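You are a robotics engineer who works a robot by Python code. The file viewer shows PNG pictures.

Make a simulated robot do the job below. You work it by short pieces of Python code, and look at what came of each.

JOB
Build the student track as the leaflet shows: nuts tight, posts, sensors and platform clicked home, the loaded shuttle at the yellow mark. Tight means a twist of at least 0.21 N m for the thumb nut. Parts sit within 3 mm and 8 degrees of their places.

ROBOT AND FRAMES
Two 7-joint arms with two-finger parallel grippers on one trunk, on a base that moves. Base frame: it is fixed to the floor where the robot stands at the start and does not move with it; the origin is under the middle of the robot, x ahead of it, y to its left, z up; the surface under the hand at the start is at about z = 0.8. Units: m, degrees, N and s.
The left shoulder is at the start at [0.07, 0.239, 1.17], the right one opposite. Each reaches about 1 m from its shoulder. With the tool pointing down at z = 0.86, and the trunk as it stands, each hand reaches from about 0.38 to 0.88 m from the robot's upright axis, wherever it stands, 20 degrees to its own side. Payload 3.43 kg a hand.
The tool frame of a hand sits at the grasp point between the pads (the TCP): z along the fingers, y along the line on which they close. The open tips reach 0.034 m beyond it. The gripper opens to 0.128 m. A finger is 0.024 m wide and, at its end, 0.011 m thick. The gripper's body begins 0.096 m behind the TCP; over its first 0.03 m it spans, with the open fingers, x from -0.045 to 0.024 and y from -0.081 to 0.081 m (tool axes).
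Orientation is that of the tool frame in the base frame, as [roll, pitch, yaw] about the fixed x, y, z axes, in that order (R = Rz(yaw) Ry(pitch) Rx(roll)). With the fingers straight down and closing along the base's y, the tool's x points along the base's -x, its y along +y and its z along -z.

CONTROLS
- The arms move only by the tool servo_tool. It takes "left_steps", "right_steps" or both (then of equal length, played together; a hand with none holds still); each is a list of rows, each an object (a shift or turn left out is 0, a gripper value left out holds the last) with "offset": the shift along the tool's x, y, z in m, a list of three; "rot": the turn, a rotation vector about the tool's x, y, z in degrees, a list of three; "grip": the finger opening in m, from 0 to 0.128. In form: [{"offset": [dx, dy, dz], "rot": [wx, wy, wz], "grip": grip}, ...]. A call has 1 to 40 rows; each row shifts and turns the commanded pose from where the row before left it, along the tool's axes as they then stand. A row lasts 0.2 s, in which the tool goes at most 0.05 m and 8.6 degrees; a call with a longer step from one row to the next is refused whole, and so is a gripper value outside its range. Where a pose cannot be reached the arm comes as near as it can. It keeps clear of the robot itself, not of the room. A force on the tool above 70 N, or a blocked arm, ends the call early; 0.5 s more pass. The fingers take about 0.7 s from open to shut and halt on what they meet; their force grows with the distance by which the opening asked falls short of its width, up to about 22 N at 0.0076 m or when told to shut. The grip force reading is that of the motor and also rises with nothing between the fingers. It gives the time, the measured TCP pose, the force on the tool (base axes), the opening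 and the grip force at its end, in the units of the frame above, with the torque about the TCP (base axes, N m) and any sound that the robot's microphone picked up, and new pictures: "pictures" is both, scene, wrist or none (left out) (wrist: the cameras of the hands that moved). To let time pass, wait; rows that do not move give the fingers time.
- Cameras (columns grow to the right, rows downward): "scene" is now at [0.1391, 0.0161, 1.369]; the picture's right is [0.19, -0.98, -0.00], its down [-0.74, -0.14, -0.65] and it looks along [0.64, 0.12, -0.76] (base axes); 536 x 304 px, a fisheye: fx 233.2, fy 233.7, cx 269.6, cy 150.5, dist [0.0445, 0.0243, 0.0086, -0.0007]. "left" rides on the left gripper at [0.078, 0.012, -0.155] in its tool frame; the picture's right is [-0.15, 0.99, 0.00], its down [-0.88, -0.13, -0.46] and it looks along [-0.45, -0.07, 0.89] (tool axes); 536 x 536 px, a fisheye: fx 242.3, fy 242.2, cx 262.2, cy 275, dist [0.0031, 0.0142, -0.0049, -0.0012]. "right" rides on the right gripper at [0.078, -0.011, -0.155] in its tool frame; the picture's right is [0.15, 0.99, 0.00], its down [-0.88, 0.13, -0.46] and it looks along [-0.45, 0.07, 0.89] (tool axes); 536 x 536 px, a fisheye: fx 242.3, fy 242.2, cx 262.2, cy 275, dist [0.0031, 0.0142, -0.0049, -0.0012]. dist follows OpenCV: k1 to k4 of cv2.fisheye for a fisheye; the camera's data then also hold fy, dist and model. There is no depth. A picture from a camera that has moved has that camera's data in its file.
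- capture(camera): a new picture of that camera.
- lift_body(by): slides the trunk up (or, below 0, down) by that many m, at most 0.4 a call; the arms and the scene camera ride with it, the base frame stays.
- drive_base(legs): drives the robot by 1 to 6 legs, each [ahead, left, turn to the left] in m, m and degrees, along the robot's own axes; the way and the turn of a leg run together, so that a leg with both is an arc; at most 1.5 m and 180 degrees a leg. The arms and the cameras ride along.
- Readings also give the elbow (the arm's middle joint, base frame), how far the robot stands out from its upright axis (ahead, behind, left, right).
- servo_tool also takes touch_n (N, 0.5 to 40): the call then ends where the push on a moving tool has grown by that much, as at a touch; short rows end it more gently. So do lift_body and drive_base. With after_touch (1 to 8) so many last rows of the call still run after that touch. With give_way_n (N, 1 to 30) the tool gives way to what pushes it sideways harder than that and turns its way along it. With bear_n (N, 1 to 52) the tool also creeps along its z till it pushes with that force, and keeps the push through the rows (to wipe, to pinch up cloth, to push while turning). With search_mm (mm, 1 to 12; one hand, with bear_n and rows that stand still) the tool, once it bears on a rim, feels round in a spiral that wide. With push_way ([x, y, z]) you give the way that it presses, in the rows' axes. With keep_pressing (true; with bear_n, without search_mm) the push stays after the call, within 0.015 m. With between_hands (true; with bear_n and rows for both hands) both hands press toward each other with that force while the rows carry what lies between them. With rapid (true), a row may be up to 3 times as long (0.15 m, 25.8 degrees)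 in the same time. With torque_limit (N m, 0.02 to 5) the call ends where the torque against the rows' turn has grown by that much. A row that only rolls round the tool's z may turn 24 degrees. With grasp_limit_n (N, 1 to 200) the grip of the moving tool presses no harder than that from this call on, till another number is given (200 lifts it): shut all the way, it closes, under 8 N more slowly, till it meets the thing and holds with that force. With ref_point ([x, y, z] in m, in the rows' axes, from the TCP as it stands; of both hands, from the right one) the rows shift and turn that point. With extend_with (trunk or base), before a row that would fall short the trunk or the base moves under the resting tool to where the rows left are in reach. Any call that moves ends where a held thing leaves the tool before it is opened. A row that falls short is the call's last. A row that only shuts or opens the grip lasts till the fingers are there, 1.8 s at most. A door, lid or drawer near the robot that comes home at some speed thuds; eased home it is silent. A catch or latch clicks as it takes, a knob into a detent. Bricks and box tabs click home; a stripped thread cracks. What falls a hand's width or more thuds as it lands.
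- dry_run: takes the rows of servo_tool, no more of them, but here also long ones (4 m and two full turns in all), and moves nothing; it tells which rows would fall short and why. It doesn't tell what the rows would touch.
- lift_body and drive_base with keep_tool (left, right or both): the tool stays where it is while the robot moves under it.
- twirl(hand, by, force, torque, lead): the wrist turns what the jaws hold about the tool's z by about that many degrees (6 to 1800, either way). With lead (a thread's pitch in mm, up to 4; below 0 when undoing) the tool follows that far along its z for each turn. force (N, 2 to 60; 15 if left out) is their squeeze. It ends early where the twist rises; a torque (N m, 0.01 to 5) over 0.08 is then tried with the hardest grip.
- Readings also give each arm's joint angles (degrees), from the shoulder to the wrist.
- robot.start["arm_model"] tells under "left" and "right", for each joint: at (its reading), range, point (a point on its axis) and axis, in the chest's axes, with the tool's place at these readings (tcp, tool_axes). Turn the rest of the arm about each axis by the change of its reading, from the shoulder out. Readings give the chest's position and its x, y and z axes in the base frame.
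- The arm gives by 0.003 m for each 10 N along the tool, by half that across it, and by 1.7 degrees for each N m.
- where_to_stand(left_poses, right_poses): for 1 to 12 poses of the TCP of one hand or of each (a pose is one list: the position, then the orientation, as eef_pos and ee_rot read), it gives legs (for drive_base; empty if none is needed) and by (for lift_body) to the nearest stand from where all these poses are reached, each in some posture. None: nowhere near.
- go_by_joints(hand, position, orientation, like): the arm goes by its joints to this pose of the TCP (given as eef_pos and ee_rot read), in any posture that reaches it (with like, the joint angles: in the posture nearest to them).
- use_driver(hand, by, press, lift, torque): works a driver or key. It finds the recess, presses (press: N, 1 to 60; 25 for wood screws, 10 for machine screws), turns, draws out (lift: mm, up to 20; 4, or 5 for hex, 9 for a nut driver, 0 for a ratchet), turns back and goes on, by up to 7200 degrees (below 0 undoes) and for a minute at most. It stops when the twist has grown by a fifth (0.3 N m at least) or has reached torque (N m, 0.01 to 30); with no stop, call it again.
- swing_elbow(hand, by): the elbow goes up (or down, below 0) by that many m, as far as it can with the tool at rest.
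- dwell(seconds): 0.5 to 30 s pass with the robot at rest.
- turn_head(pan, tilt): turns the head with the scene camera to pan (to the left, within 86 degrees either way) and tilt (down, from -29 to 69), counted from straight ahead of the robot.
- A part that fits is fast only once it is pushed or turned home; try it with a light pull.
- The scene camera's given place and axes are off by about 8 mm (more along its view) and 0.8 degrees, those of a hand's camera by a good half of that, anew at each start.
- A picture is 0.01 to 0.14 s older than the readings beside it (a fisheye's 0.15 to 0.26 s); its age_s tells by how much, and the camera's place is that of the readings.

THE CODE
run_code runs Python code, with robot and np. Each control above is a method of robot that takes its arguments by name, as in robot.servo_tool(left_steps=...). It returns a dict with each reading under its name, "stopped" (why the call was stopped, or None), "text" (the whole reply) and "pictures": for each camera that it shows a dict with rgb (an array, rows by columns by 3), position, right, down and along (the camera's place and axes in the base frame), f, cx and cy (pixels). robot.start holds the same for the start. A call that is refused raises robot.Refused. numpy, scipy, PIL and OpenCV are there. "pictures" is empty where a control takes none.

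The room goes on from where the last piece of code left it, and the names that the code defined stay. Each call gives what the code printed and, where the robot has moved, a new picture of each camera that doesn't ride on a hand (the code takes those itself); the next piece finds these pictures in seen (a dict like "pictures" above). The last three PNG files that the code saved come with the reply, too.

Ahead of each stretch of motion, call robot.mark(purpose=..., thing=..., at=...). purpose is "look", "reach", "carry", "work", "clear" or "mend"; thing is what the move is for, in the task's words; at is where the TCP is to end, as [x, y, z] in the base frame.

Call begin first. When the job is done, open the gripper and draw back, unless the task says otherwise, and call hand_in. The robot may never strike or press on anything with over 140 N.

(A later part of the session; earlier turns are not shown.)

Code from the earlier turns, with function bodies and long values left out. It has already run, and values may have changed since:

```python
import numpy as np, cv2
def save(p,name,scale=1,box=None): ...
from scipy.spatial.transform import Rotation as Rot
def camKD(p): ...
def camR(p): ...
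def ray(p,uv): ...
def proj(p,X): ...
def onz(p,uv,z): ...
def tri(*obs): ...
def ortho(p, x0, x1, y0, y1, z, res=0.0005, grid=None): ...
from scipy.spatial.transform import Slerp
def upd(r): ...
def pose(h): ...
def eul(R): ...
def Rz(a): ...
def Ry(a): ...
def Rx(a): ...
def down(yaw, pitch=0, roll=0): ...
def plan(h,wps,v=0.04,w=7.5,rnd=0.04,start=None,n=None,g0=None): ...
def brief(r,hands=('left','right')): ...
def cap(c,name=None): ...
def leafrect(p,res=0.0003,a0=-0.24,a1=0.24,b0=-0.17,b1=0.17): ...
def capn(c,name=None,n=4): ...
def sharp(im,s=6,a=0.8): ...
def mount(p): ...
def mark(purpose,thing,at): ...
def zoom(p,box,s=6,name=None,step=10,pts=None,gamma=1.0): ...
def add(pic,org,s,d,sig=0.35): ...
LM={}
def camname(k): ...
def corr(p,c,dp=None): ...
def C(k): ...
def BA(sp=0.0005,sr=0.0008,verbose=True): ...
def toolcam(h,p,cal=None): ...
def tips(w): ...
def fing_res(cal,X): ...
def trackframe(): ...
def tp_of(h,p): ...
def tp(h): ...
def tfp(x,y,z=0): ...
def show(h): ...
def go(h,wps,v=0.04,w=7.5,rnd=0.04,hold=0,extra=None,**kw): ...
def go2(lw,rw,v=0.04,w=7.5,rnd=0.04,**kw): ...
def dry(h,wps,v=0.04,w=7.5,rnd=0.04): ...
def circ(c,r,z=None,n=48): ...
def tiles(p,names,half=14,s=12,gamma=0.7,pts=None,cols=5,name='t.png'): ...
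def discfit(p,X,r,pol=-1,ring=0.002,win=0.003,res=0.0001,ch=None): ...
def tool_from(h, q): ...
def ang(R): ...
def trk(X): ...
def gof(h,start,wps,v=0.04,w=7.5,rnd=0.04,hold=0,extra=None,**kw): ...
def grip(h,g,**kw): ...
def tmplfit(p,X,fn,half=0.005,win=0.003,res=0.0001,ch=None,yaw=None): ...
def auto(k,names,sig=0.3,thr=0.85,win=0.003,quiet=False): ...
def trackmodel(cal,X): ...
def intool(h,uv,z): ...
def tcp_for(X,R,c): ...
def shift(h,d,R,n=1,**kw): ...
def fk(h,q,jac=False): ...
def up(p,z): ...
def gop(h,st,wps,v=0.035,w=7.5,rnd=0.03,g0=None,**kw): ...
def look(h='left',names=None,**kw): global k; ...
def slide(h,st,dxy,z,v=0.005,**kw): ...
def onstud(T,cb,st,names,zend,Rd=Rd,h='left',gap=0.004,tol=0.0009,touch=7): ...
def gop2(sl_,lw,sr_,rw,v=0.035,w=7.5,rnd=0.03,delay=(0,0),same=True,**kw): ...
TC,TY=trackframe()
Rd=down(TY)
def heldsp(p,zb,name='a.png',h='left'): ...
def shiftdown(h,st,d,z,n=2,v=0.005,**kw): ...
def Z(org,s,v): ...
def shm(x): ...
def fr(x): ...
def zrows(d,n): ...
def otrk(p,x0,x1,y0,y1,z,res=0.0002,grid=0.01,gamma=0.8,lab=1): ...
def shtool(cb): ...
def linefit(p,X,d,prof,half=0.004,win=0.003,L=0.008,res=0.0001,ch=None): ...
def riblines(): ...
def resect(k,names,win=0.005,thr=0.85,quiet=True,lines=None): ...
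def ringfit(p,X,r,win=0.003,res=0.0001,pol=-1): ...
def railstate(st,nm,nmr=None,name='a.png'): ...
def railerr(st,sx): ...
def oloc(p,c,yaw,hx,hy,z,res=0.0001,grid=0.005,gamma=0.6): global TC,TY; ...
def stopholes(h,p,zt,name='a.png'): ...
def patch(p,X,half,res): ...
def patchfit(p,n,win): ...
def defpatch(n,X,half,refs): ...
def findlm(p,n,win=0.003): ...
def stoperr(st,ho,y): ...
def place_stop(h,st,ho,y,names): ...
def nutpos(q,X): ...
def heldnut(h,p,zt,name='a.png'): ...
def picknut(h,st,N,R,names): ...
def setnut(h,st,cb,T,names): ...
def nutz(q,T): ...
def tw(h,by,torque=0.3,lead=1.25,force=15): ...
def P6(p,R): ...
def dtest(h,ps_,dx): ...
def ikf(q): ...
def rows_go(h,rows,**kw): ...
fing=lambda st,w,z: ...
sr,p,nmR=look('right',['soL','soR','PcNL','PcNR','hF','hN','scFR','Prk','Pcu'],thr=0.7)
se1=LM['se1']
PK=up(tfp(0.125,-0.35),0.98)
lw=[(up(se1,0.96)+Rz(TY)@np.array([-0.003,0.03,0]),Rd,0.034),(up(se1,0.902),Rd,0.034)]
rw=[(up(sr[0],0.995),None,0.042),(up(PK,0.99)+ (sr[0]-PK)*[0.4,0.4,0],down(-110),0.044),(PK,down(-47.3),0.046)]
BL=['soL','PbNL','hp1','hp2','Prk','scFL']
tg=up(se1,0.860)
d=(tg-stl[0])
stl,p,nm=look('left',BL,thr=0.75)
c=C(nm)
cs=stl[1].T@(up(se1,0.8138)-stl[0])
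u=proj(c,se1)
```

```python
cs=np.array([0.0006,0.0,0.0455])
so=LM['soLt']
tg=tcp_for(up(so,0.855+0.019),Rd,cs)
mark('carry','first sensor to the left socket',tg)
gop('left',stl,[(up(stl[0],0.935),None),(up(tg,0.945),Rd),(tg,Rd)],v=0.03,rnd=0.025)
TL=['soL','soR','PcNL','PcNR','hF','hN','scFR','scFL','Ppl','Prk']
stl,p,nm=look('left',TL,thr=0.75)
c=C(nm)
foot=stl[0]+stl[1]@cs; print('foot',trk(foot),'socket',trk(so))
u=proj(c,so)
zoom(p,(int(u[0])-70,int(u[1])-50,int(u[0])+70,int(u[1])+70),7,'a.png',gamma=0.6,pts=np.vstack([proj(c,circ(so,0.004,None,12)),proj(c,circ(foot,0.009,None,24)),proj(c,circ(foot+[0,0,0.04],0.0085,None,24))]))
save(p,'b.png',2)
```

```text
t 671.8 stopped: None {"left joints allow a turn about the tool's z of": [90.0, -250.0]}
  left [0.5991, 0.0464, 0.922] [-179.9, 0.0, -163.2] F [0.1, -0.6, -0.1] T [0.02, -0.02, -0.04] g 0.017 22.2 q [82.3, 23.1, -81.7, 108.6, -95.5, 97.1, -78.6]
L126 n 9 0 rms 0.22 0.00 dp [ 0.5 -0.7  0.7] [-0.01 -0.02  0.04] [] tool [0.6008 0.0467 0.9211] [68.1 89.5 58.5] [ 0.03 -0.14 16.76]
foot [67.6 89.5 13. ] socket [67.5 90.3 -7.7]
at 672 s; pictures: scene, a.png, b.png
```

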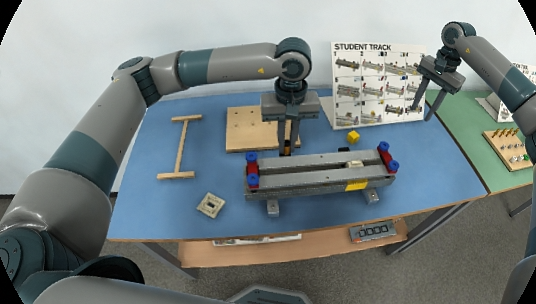

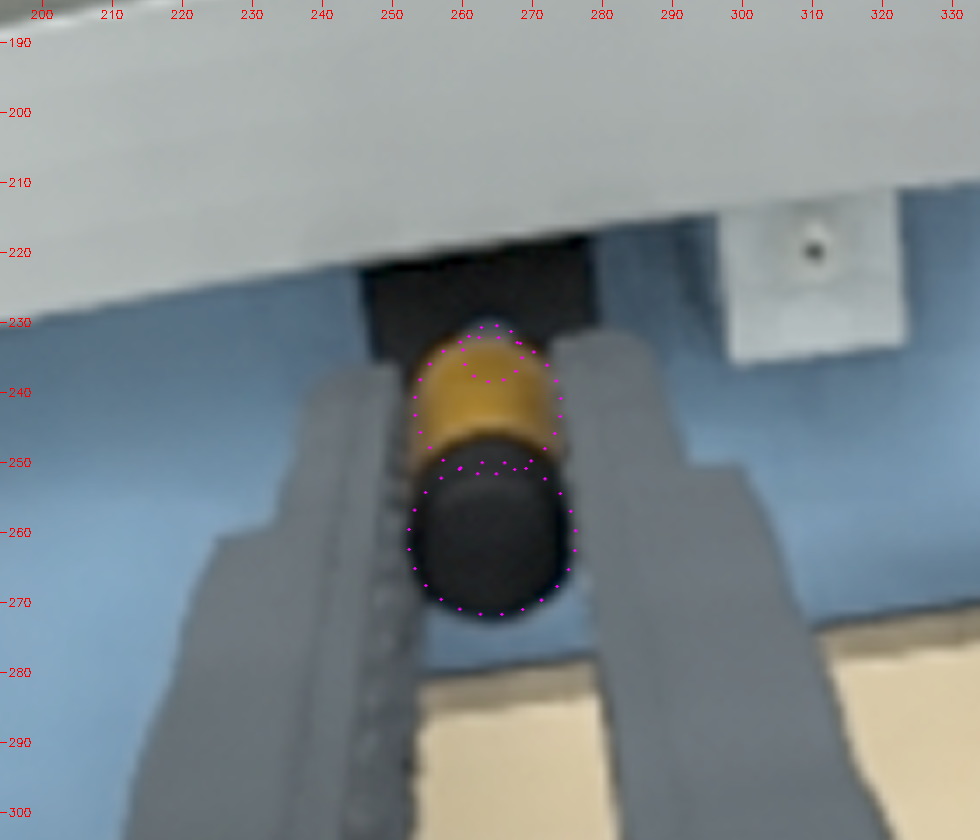

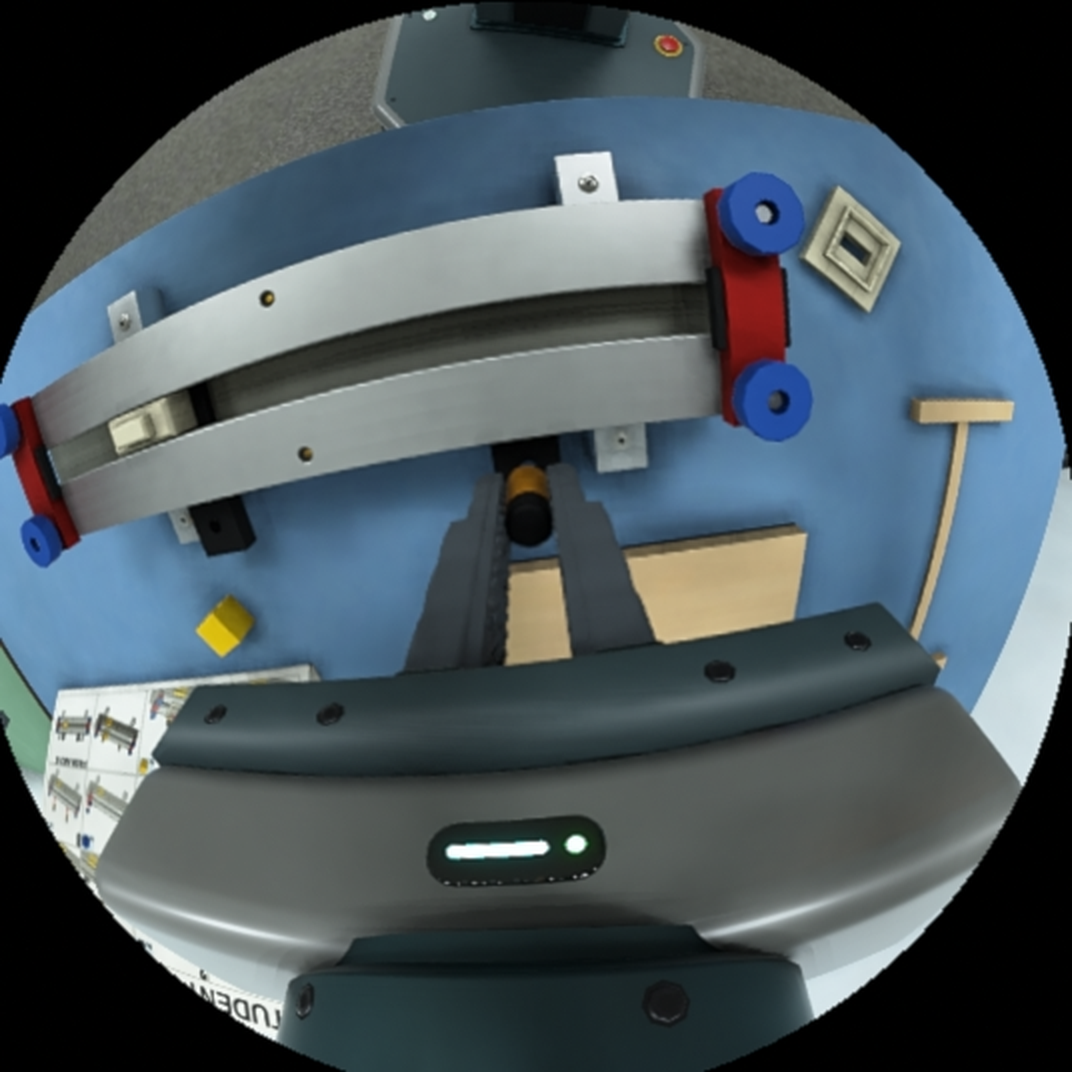

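```python
zh=0.855+0.0455
mark('work','press the first sensor into the left socket',up(tg,zh))
d=Rz(TY)@np.array([0,0.0004,0])
r=shiftdown('left',stl,d,zh-0.003,n=1,v=0.003,touch_n=5)
print(r['text'][:300])
stl,p,nm=look('left',TL,thr=0.75)
foot=stl[0]+stl[1]@cs; print('foot',trk(foot),'socket',trk(so))
```

```text
t 674.6 stopped: stopped in row 11 (left hand): the force on the tool changed by as much as was asked; the commanded pose now lies on the row's line, as far along as the tool got {"left joints allow a turn about the tool's z of": [90.0, -250.0], 'heard': 'snap', 'stopped in row 11 (left hand)': "the force on the tool changed by as much as was asked; the commanded pose now lies on the row's line, as far along as the tool got"}
  left [0.599, 0.0477, 0.9013] [-179.9, -0.1, -163.2] F [2.3, -1.3, 0.0] T [-0.08, 0.04, 0.0] g 0.017 21.9 q [80.7, 23.3, -82.6, 108.5, -97.3, 95.9, -79.0]
clock: 674.6
left_eef_pos: [0.599, 0.0477, 0.9013]
left_ee_rot: [-179.9, -0.1, -163.2]
left_contact_force: [2.3, -1.3, 0.0]
left_torque: [-0.08, 0.04, 0.0]
left_grip_width: 0.017
left_finger_force: 21.9
left_joint angles: [80.7, 23.3, -82.6, 108.5, -97.3, 95.9, -79.0]
left_elbow: [0.5274, 0.3767, 1.
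L127 n 9 0 rms 0.25 0.00 dp [-0.4  0.2 -0.8] [-0.   -0.02  0.  ] [('PcNR', [-0.5, 0.3])] tool [0.6009 0.0474 0.8999] [68.4 90.1 37.4] [-0.04 -0.02 16.77]
foot [67.8 90.  -8.1] socket [67.5 90.3 -7.7]
at 675 s; pictures: scene
```

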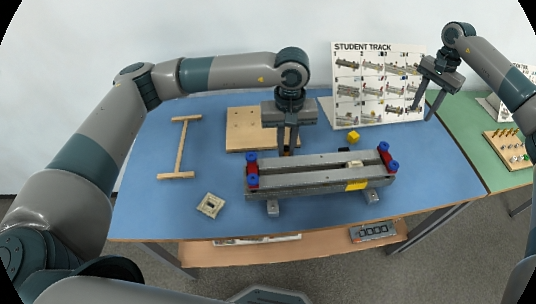

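```python
mark('work','light pull on the first sensor',stl[0]+[0,0,0.002])
r=rows_go('left',zrows(-0.005,8),touch_n=3)
```

```text
t 676.0 stopped: stopped in row 5 (left hand): the force on the tool changed by as much as was asked; the commanded pose now lies on the row's line, as far along as the tool got {"left joints allow a turn about the tool's z of": [90.0, -250.0], 'stopped in row 5 (left hand)': "the force on the tool changed by as much as was asked; the commanded pose now lies on the row's line, as far along as the tool got"}
  left [0.599, 0.0477, 0.9013] [-179.9, -0.1, -163.2] F [1.2, -0.6, 0.1] T [-0.05, 0.11, 0.05] g 0.017 21.6 q [80.7, 23.2, -82.7, 108.4, -97.3, 95.9, -79.0]
at 676 s; pictures: scene
```

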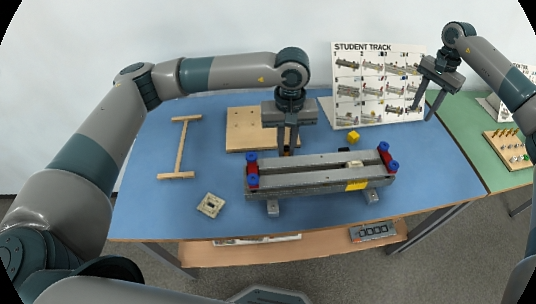

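```python
mark('clear','first sensor',up(stl[0],0.95))
grip('left',0.034)
se2=LM['se2']+Rz(TY)@np.array([0.0004,0,0])
mark('reach','second sensor',up(se2,0.902))
gop('left',stl,[(up(stl[0],0.955),Rd),(up(se2,0.95),Rd),(up(se2,0.902),Rd)],v=0.035,rnd=0.025)
stl,p,nm=look('left',BL+['soR'],thr=0.75)
c=C(nm)
print(trk(se2),trk(discfit(c,up(se2,0.854),0.0085)[1]))
u=proj(c,se2)
zoom(p,(int(u[0])-70,int(u[1])-60,int(u[0])+100,int(u[1])+60),6,'a.png',pts=np.vstack([proj(c,circ(se2,0.0085,z,24)) for z in(0.8138,0.8536)]+[proj(c,circ(se1,0.004,0.8138,12))]))
```

```text
t 676.5 stopped: None {'left_mean force': [0.72, -0.5, -0.44], 'right_mean force': [-0.06, 0.19, -0.16], "left joints allow a turn about the tool's z of": [90.0, -250.0]}
  left [0.5988, 0.0476, 0.9014] [180.0, -0.1, -163.2] F [0.2, -0.8, 0.3] T [0.02, 0.02, 0.02] g 0.0337 0.0 q [80.7, 23.2, -82.7, 108.3, -97.2, 96.0, -79.1]
t 679.5 stopped: None {"left joints allow a turn about the tool's z of": [40.0, -300.0]}
  left [0.8467, 0.0895, 0.905] [179.9, -0.1, -163.4] F [-0.2, 0.3, 0.4] T [0.0, -0.02, -0.01] g 0.0337 0.0 q [85.5, 8.4, -82.8, 46.0, -97.8, 91.4, -126.1]
L128 n 3 0 rms 0.07 0.00 dp [-0.6 -0.8  0.1] [-0.01  0.01 -0.  ] [] tool [0.848  0.091  0.9049] [317.6  60.9  42.3] [ 0.04  0.12 16.7 ]
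[318.7  59.2  -9.3] [318.3  59.3  -8.6]
at 679 s; pictures: scene, a.png
```

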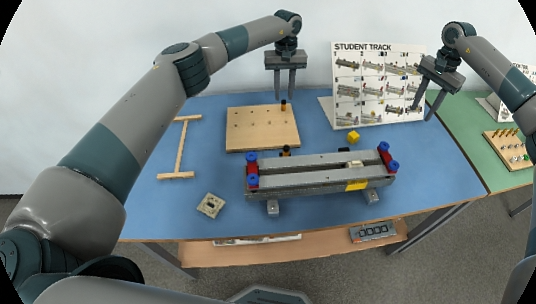

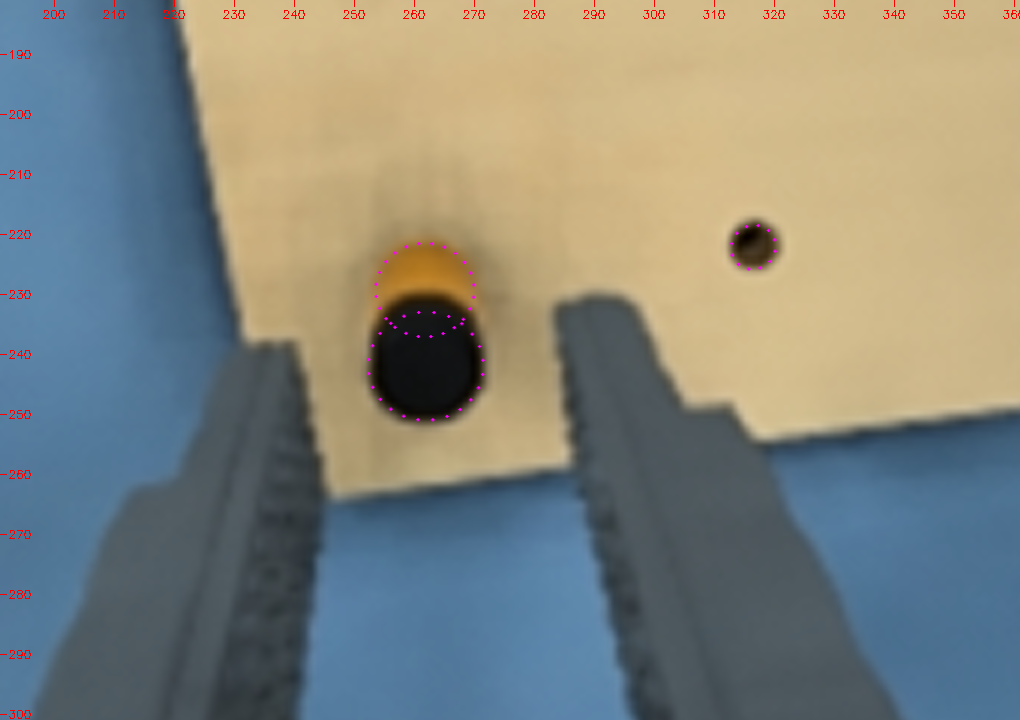

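```python
tg=up(se2,0.860)
mark('reach','second sensor',tg)
d=(tg-stl[0]); d[:2]*=0.7
gop('left',stl,[(stl[0]+d,Rd,0.030)],v=0.015)
grip('left',0.0)
stl,p,nm=look('left',BL+['soR'],thr=0.75)
c=C(nm)
cs2=stl[1].T@(up(se2,0.8138)-stl[0]); print('sensor foot in tool',cs2*1e3)
u=proj(c,se2)
zoom(p,(int(u[0])-70,int(u[1])-70,int(u[0])+70,int(u[1])+50),7,'a.png',pts=np.vstack([proj(c,circ(se2,0.0085,z,24)) for z in(0.8138,0.8536)]))
```

```text
t 680.8 stopped: None {"left joints allow a turn about the tool's z of": [40.0, -300.0]}
  left [0.851, 0.0886, 0.8602] [-179.6, 0.3, -163.1] F [0.1, 0.6, -0.1] T [0.04, -0.01, -0.01] g 0.0311 0.1 q [82.5, 7.3, -83.8, 43.4, -99.0, 87.5, -127.3]
t 681.4 stopped: None {'left_mean force': [-0.8, 1.28, 0.38], 'right_mean force': [-0.21, -0.14, -0.12], "left joints allow a turn about the tool's z of": [40.0, -300.0]}
  left [0.8513, 0.0897, 0.8605] [-179.9, 0.2, -163.2] F [-1.5, 2.7, 0.1] T [0.09, 0.04, -0.01] g 0.0169 22.0 q [82.5, 7.0, -83.9, 42.8, -99.0, 87.6, -127.7]
L129 n 2 0 rms 0.07 0.00 dp [-1.7 -0.3 -1. ] [-0.01  0.01  0.01] [] tool [0.851  0.0896 0.8585] [320.1  58.7  -4.1] [-0.04 -0.08 16.81]
sensor foot in tool [ 1.4249  0.4855 44.6588]
at 681 s; pictures: scene, a.png
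```

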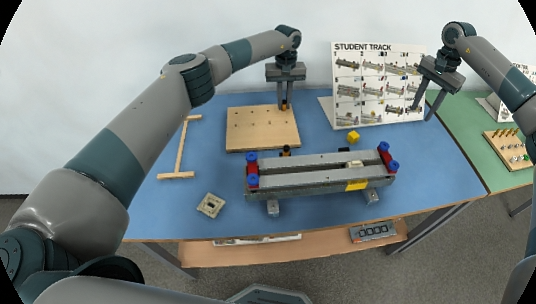

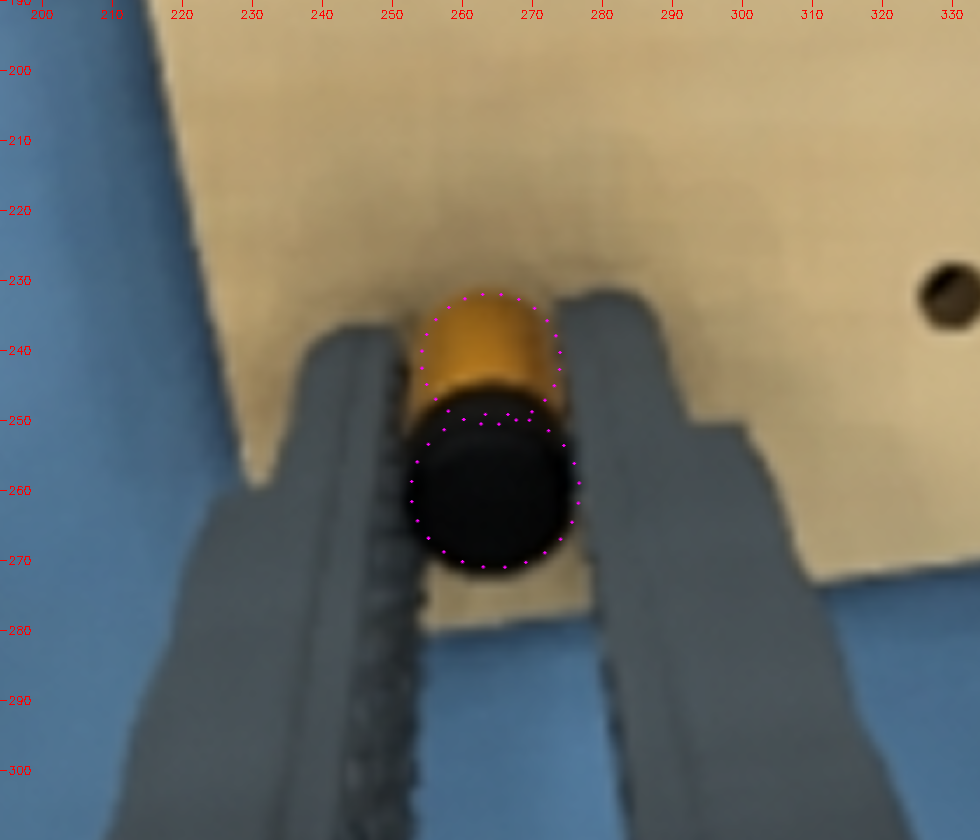

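```python
cs=np.array([0.0011,0.0,0.0455])
so=LM['soRt']
tg=tcp_for(up(so,0.855+0.019),Rd,cs)
mark('carry','second sensor to the right socket',tg)
gop('left',stl,[(up(stl[0],0.935),None),(up(tg,0.945),Rd),(tg,Rd)],v=0.03,rnd=0.025)
TL=['soR','PcNL','PcNR','hF','hN','scFR','scFL','Ppl','Prk']
stl,p,nm=look('left',TL,thr=0.75)
c=C(nm)
foot=stl[0]+stl[1]@cs; print('foot',trk(foot),'socket',trk(so))
u=proj(c,so)
zoom(p,(int(u[0])-70,int(u[1])-50,int(u[0])+70,int(u[1])+70),7,'a.png',gamma=0.6,pts=np.vstack([proj(c,circ(so,0.004,None,12)),proj(c,circ(foot,0.009,None,24)),proj(c,circ(foot+[0,0,0.04],0.0085,None,24))]))
save(p,'b.png',2)
```

```text
t 684.9 stopped: None {"left joints allow a turn about the tool's z of": [80.0, -260.0]}
  left [0.6507, -0.124, 0.9187] [-179.7, 0.3, -163.2] F [0.0, -0.4, -0.4] T [0.01, 0.0, 0.0] g 0.0169 21.4 q [84.3, -0.6, -83.2, 79.9, -97.3, 95.3, -83.4]
L130 n 6 0 rms 0.20 0.00 dp [ 1.2 -0.7  1.5] [-0.02 -0.02  0.01] [] tool [ 0.6523 -0.1242  0.9202] [ 68.4 -89.1  57.6] [-0.27 -0.19 16.83]
foot [ 67.4 -89.3  12.1] socket [ 67.8 -89.7  -7.5]
at 685 s; pictures: scene, a.png, b.png
```

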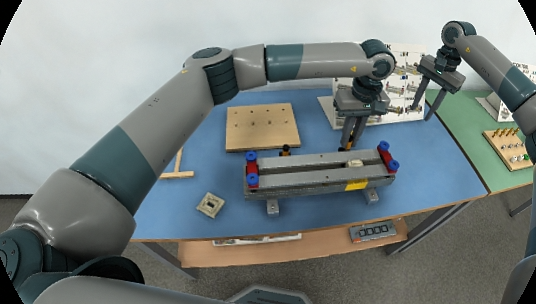

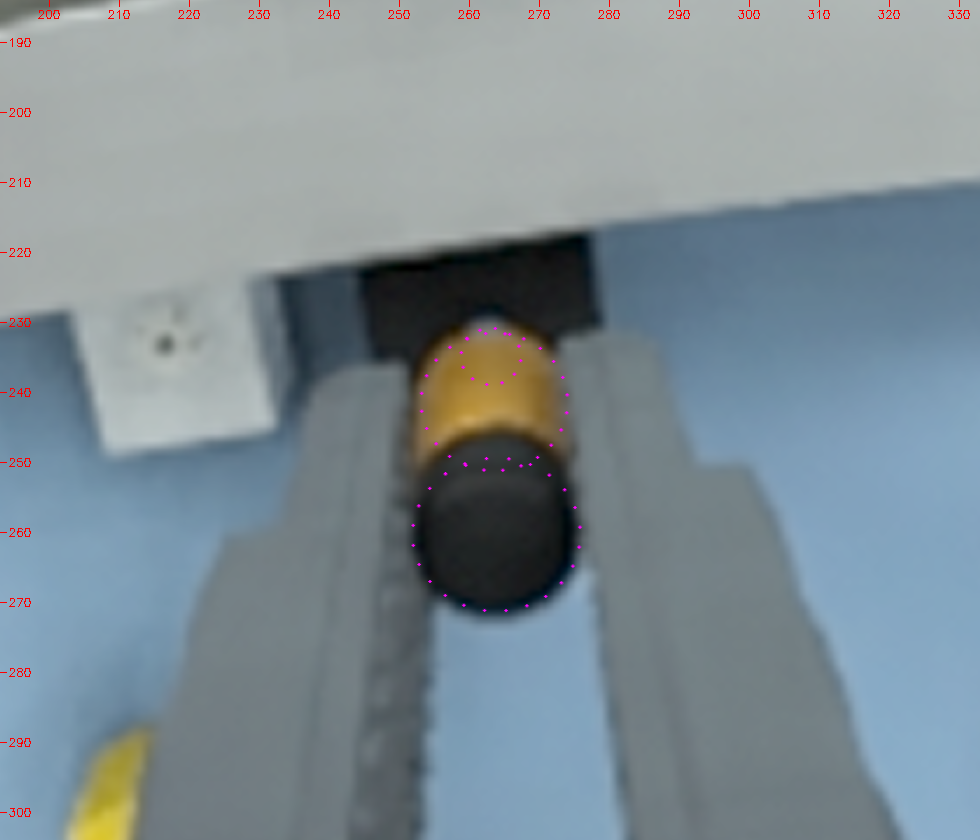

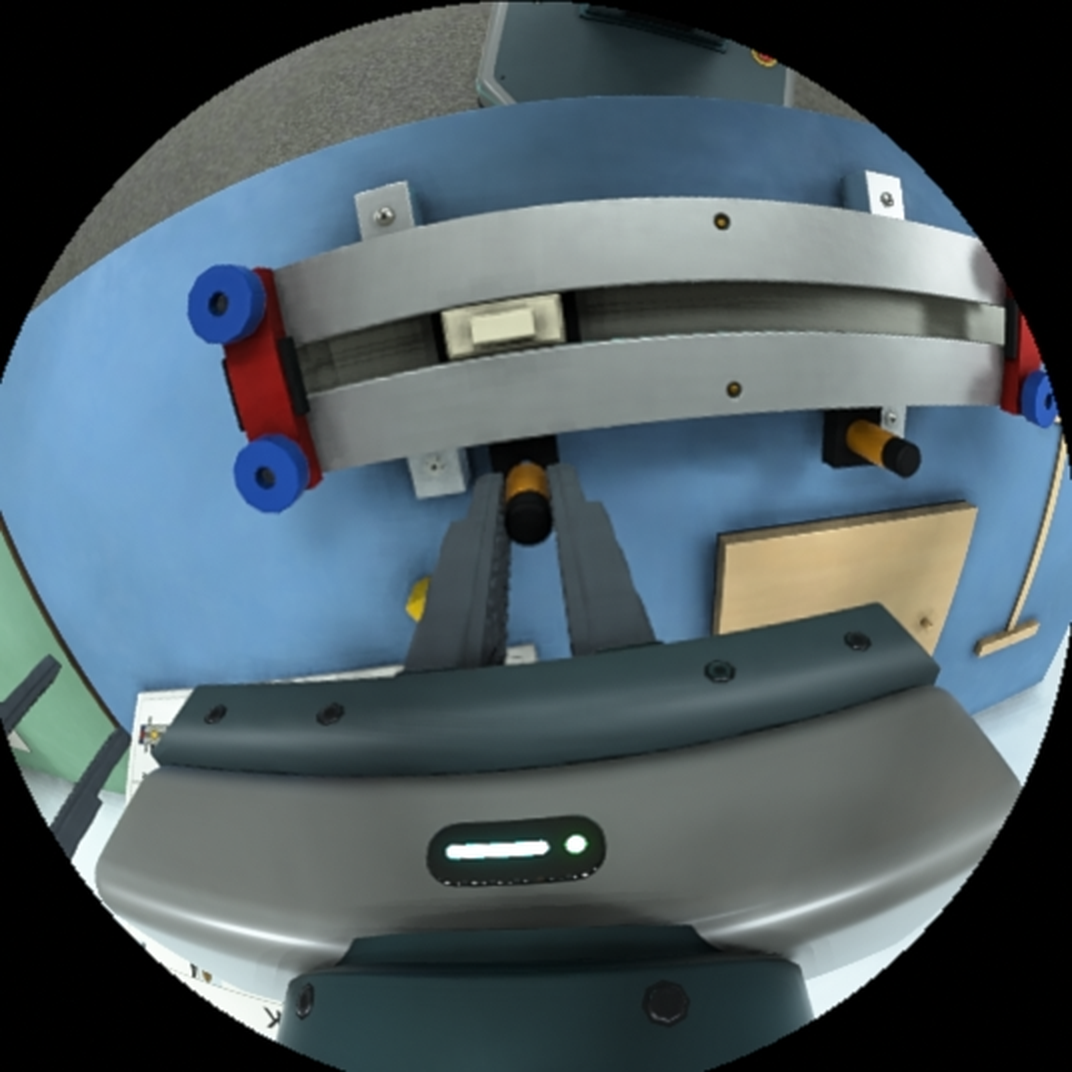

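```python
nm130=nm
mark('work','press the second sensor into the right socket',up(tg,zh))
d=Rz(TY)@np.array([0.0002,-0.0002,0])
r=shiftdown('left',stl,d,zh-0.003,n=1,v=0.003,touch_n=5)
stl,p,nm=look('left',TL,thr=0.75)
foot=stl[0]+stl[1]@cs; print('foot',trk(foot),'socket',trk(so))
```

```text
t 687.7 stopped: stopped in row 11 (left hand): the force on the tool changed by as much as was asked; the commanded pose now lies on the row's line, as far along as the tool got {"left joints allow a turn about the tool's z of": [80.0, -260.0], 'heard': 'snap', 'stopped in row 11 (left hand)': "the force on the tool changed by as much as was asked; the commanded pose now lies on the row's line, as far along as the tool got"}
  left [0.6513, -0.1241, 0.9021] [-179.9, 0.4, -163.1] F [2.2, 0.9, -1.4] T [0.04, -0.1, -0.03] g 0.0169 22.1 q [83.1, -0.7, -84.3, 79.5, -98.5, 94.0, -83.7]
L131 n 6 0 rms 0.25 0.00 dp [ 0.1 -1.1 -1.3] [-0.03 -0.03  0.06] [] tool [ 0.6531 -0.1249  0.8997] [ 69.  -89.9  37.1] [-0.2  -0.38 16.82]
foot [ 68.2 -90.1  -8.4] socket [ 67.8 -89.7  -7.5]
at 688 s; pictures: scene
```

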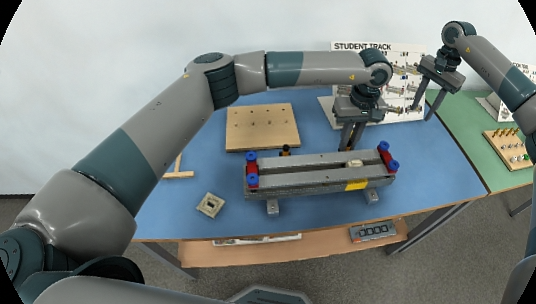

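```python
mark('work','light pull on the second sensor',stl[0]+[0,0,0.002])
r=rows_go('left',zrows(-0.005,8),touch_n=3)
ims=[]
for z in (0.8945,):
    for k_ in ('L130','L131','R122'):
        ims.append(otrk(C(k_),-0.02,0.02,-0.12,-0.06,z,res=0.0001,grid=0.005,gamma=1.0))
im2=[otrk(C(k_),-0.02,0.02,-0.12,-0.06,0.887,res=0.0001,grid=0.005,gamma=1.0) for k_ in ('L130','L131','R122')]
save(np.hstack([np.vstack(ims),np.vstack(im2)]),'a.png')
PLC=np.array([0.4365,0.2257,0])
ims=[oloc(C(k_),PLC,TY+56-90,0.04,0.04,0.804,res=0.00015,gamma=1.0) for k_ in ('L126','L127','S_8')]
save(np.hstack(ims),'b.png')
```

```text
t 689.2 stopped: stopped in row 5 (left hand): the force on the tool changed by as much as was asked; the commanded pose now lies on the row's line, as far along as the tool got {"left joints allow a turn about the tool's z of": [80.0, -260.0], 'stopped in row 5 (left hand)': "the force on the tool changed by as much as was asked; the commanded pose now lies on the row's line, as far along as the tool got"}
  left [0.6513, -0.1241, 0.9021] [-179.9, 0.4, -163.1] F [3.7, 0.3, 0.7] T [0.06, -0.11, -0.02] g 0.0169 22.3 q [83.1, -0.7, -84.4, 79.5, -98.6, 94.0, -83.7]
at 689 s; pictures: scene, a.png, b.png
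```

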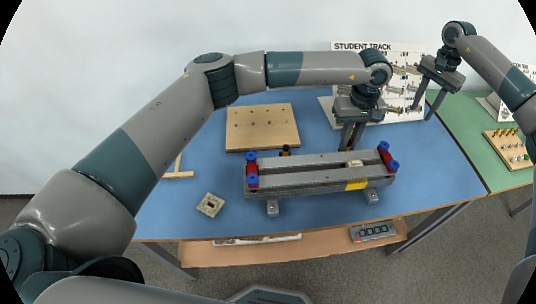

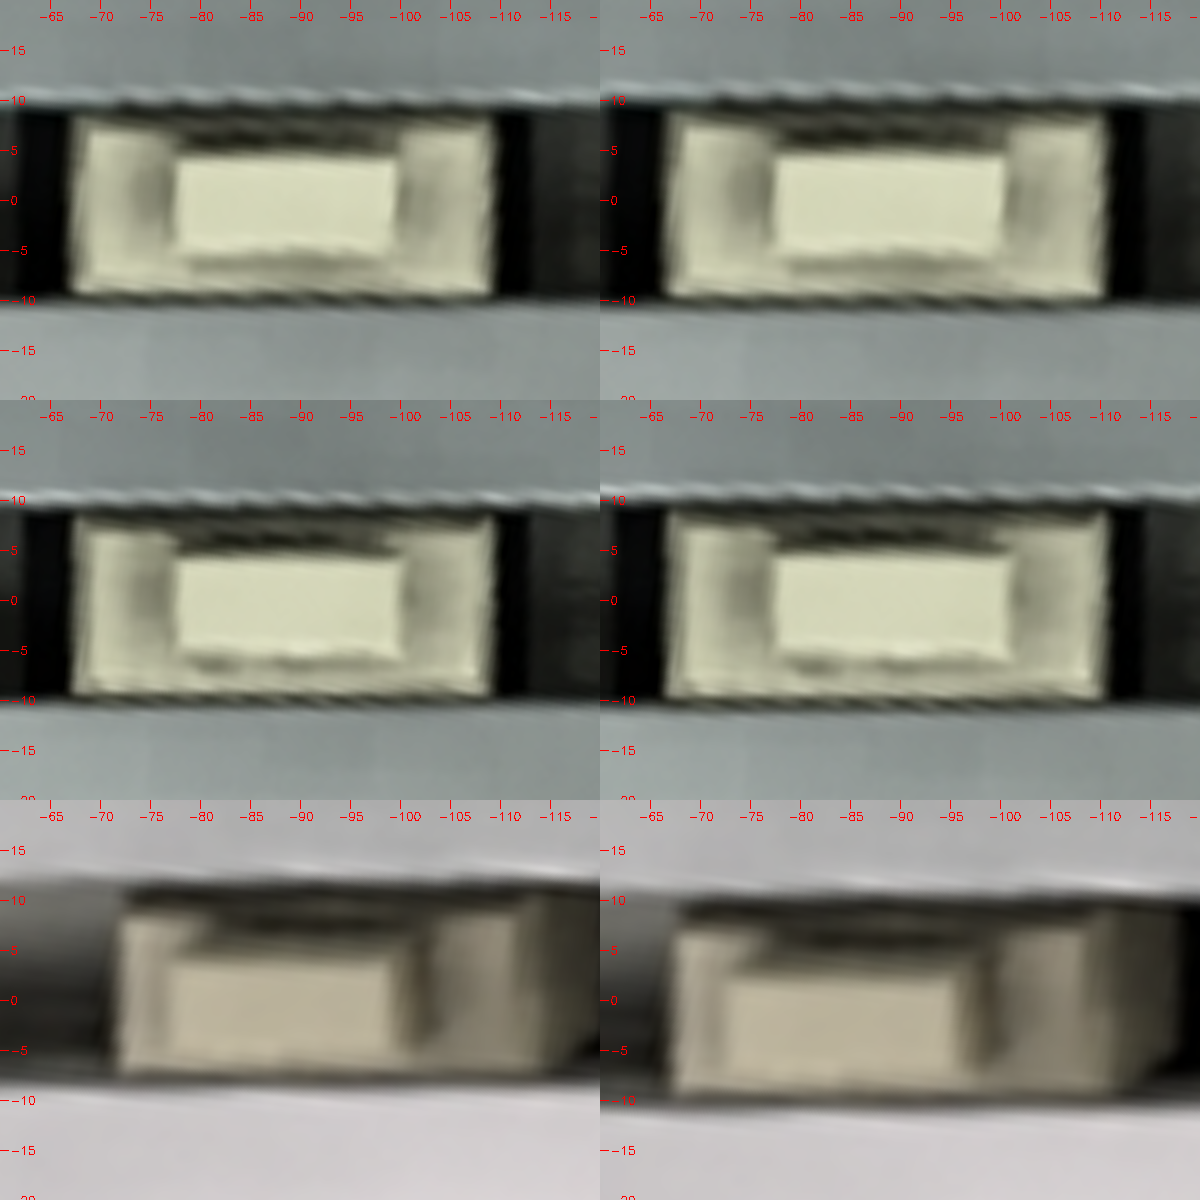

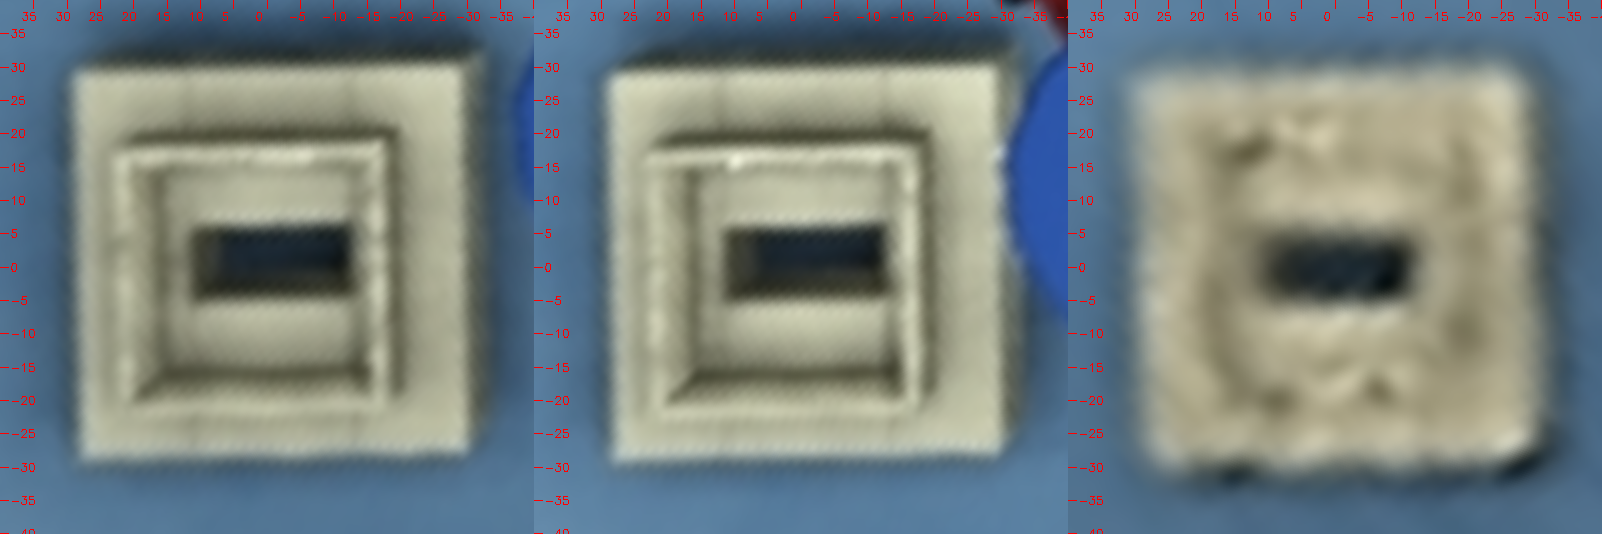

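```python
PY=-16.3; Rp=down(PY)
PL=PLC+Rz(PY)@np.array([0.0005,-0.0003,0])
wps=[(up(stl[0],0.975),Rd,0.036),(up(PL,0.965)+Rz(TY)@np.array([0,-0.02,0]),Rp,0.074),(up(PL,0.855),Rp,0.074)]
rows=plan('left',wps,0.035,7.5,0.03,start=stl,g0=0.034); print(len(rows),robot.dry_run(left_steps=rows)['text'])
rows=plan('left',wps+[(up(PL,0.832),Rp)],0.035,7.5,0.03,start=stl,g0=0.034); print(len(rows),robot.dry_run(left_steps=rows)['text'])
```

```text
18 every row is in reach
19 every row is in reach
at 689 s; pictures: scene
```

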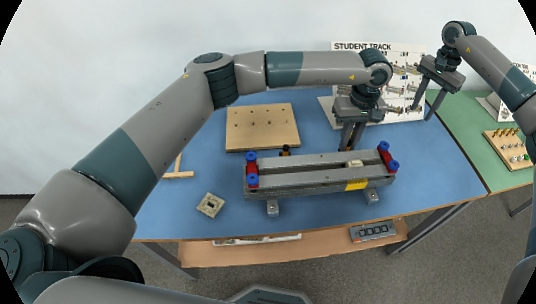

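```python
mark('clear','second sensor',up(stl[0],0.975))
grip('left',0.034)
mark('reach','platform',up(PL,0.855))
gop('left',stl,wps,v=0.035)
TL2=['PcNL','PcNR','hF','hN','scFL','Ppl','Prk','PbNL']
stl,p,nm=look('left',TL2,thr=0.75)
c=C(nm)
save(oloc(c,PL,PY,0.045,0.06,0.804,res=0.00012,gamma=1.0),'a.png')
save(p,'b.png',2)
print((stl[0]-PL)@Rz(PY)*1e3)
```

```text
t 689.8 stopped: None {'left_mean force': [1.34, 0.12, 0.24], 'right_mean force': [-0.17, -0.12, 0.22], "left joints allow a turn about the tool's z of": [80.0, -260.0]}
  left [0.6519, -0.1254, 0.9014] [-179.9, 0.4, -163.1] F [-0.2, 1.1, 0.3] T [0.0, -0.01, 0.01] g 0.0339 0.0 q [83.1, -0.7, -84.4, 79.6, -98.5, 94.0, -83.6]
t 694.6 stopped: None {"left joints allow a turn about the tool's z of": [60.0, -280.0]}
  left [0.4354, 0.2269, 0.8582] [-179.5, -0.2, 163.5] F [-0.5, -0.3, -0.2] T [-0.02, -0.02, 0.02] g 0.0737 0.1 q [73.3, 53.5, -85.6, 143.3, -103.1, 92.2, -107.4]
L132 n 2 0 rms 0.03 0.00 dp [ 0.5  1.3 -0.7] [ 0.01 -0.    0.01] [] tool [0.4369 0.2294 0.8571] [-36.5 311.5  -5.5] [ -0.34   0.32 -16.46]
[ -1.1589   3.9842 857.0921]
at 695 s; pictures: scene, a.png, b.png
```

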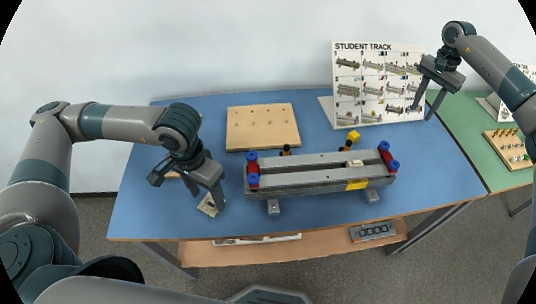

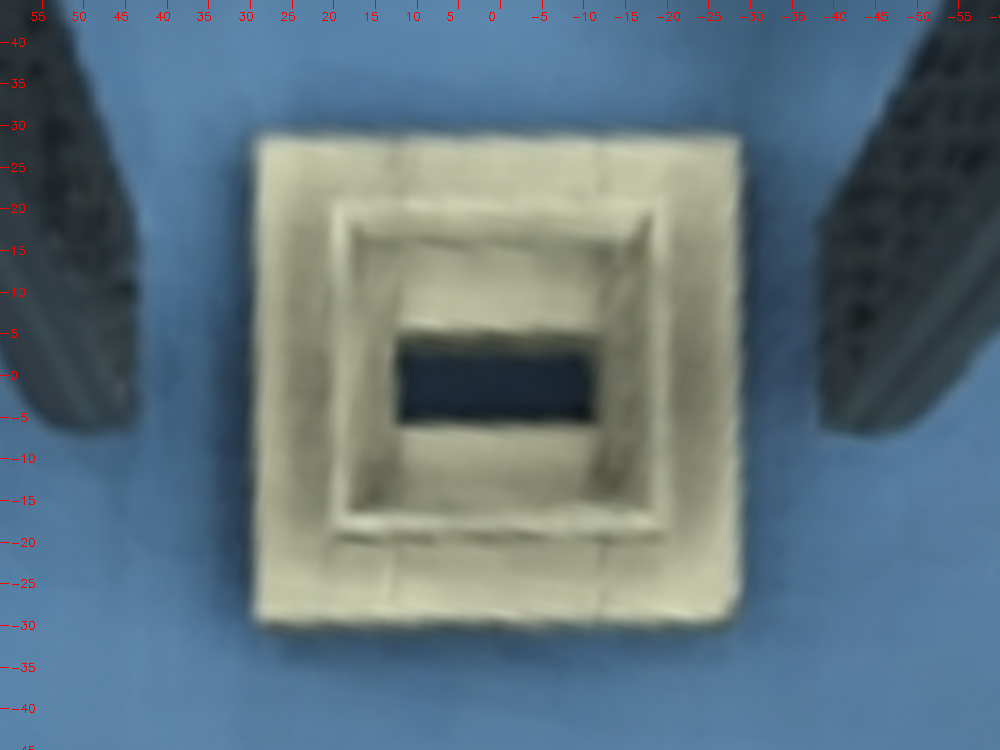

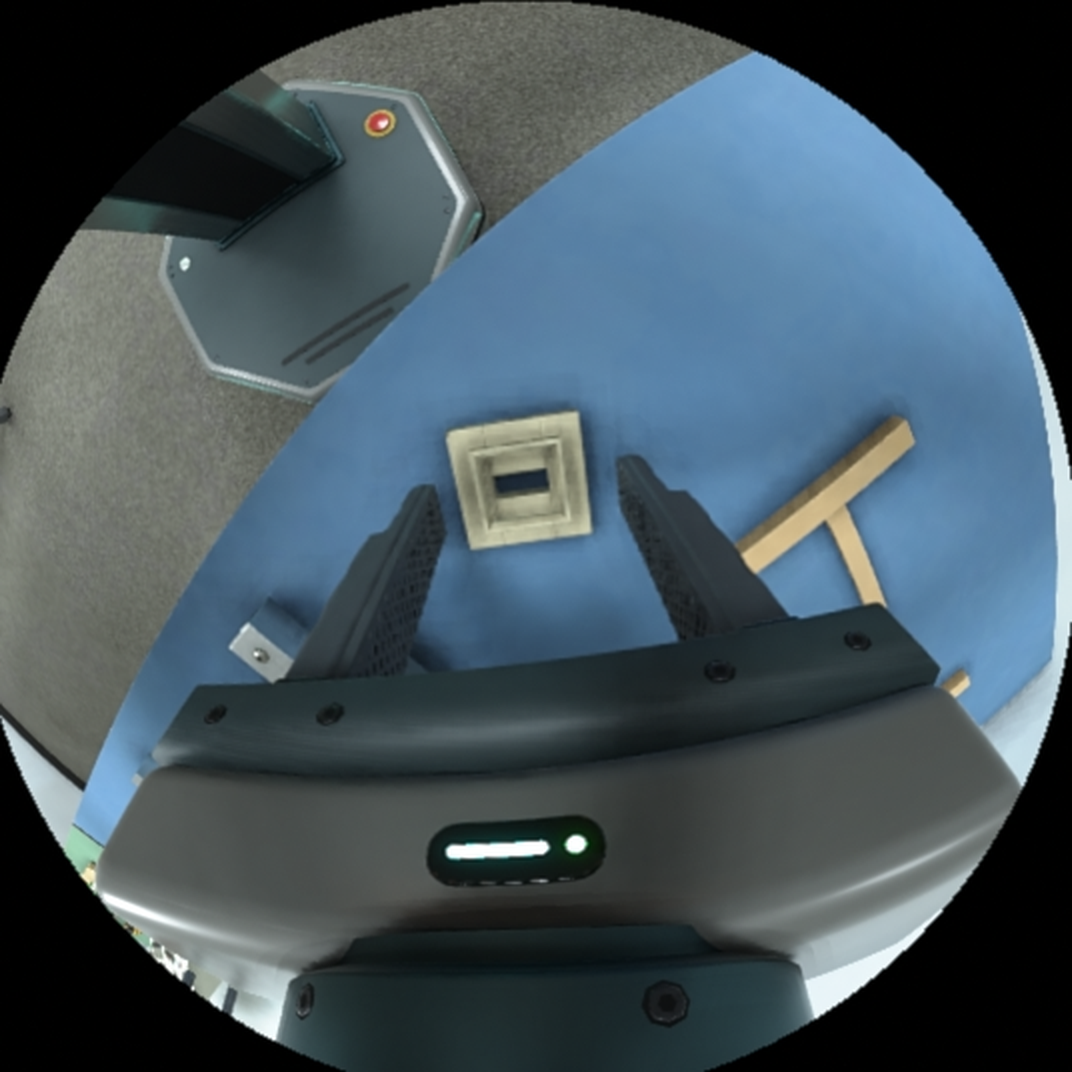

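```python
PL=PL+Rz(PY)@np.array([-0.0006,0.0003,0])
mark('reach','platform',up(PL,0.8325))
d=(PL-stl[0]); d[:2]*=0.75; d[2]=0
st0=(up(stl[0],0.8575),stl[1])
Rm=Slerp([0,1],Rot.from_matrix(np.array([stl[1],Rp])))(0.7).as_matrix()
p1=up(st0[0]+d,0.842)
rows=plan('left',[(p1,Rm)],start=st0,n=3)+plan('left',[(up(p1,0.8322),None)],v=0.003,start=(p1,Rm))
r=rows_go('left',rows,touch_n=2)
stl,p,nm=look('left',TL2,thr=0.75)
c=C(nm)
save(oloc(c,PL,PY,0.045,0.06,0.804,res=0.00012,gamma=1.0),'a.png')
print((stl[0]-PL)@Rz(PY)*1e3)
s=capn('scene','S_9'); zoom(s,(180,160,250,230),12,'b.png')
```

```text
t 696.9 stopped: stopped in row 8 (left hand): the force on the tool changed by as much as was asked; the commanded pose now lies on the row's line, as far along as the tool got {"left joints allow a turn about the tool's z of": [70.0, -280.0], 'stopped in row 8 (left hand)': "the force on the tool changed by as much as was asked; the commanded pose now lies on the row's line, as far along as the tool got"}
  left [0.4358, 0.2223, 0.8332] [179.8, -0.1, 163.6] F [0.6, 0.9, 0.0] T [0.04, 0.0, -0.05] g 0.0737 0.0 q [70.5, 52.2, -87.3, 142.3, -107.7, 91.8, -106.9]
L133 n 2 0 rms 0.16 0.00 dp [ 0.8  0.5 -1.5] [0.01 0.01 0.02] [] tool [0.4375 0.2241 0.8331] [-37.5 306.2 -29.5] [  0.34   0.02 -16.39]
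[  1.5422  -1.2638 833.111 ]
at 697 s; pictures: scene, a.png, b.png
```

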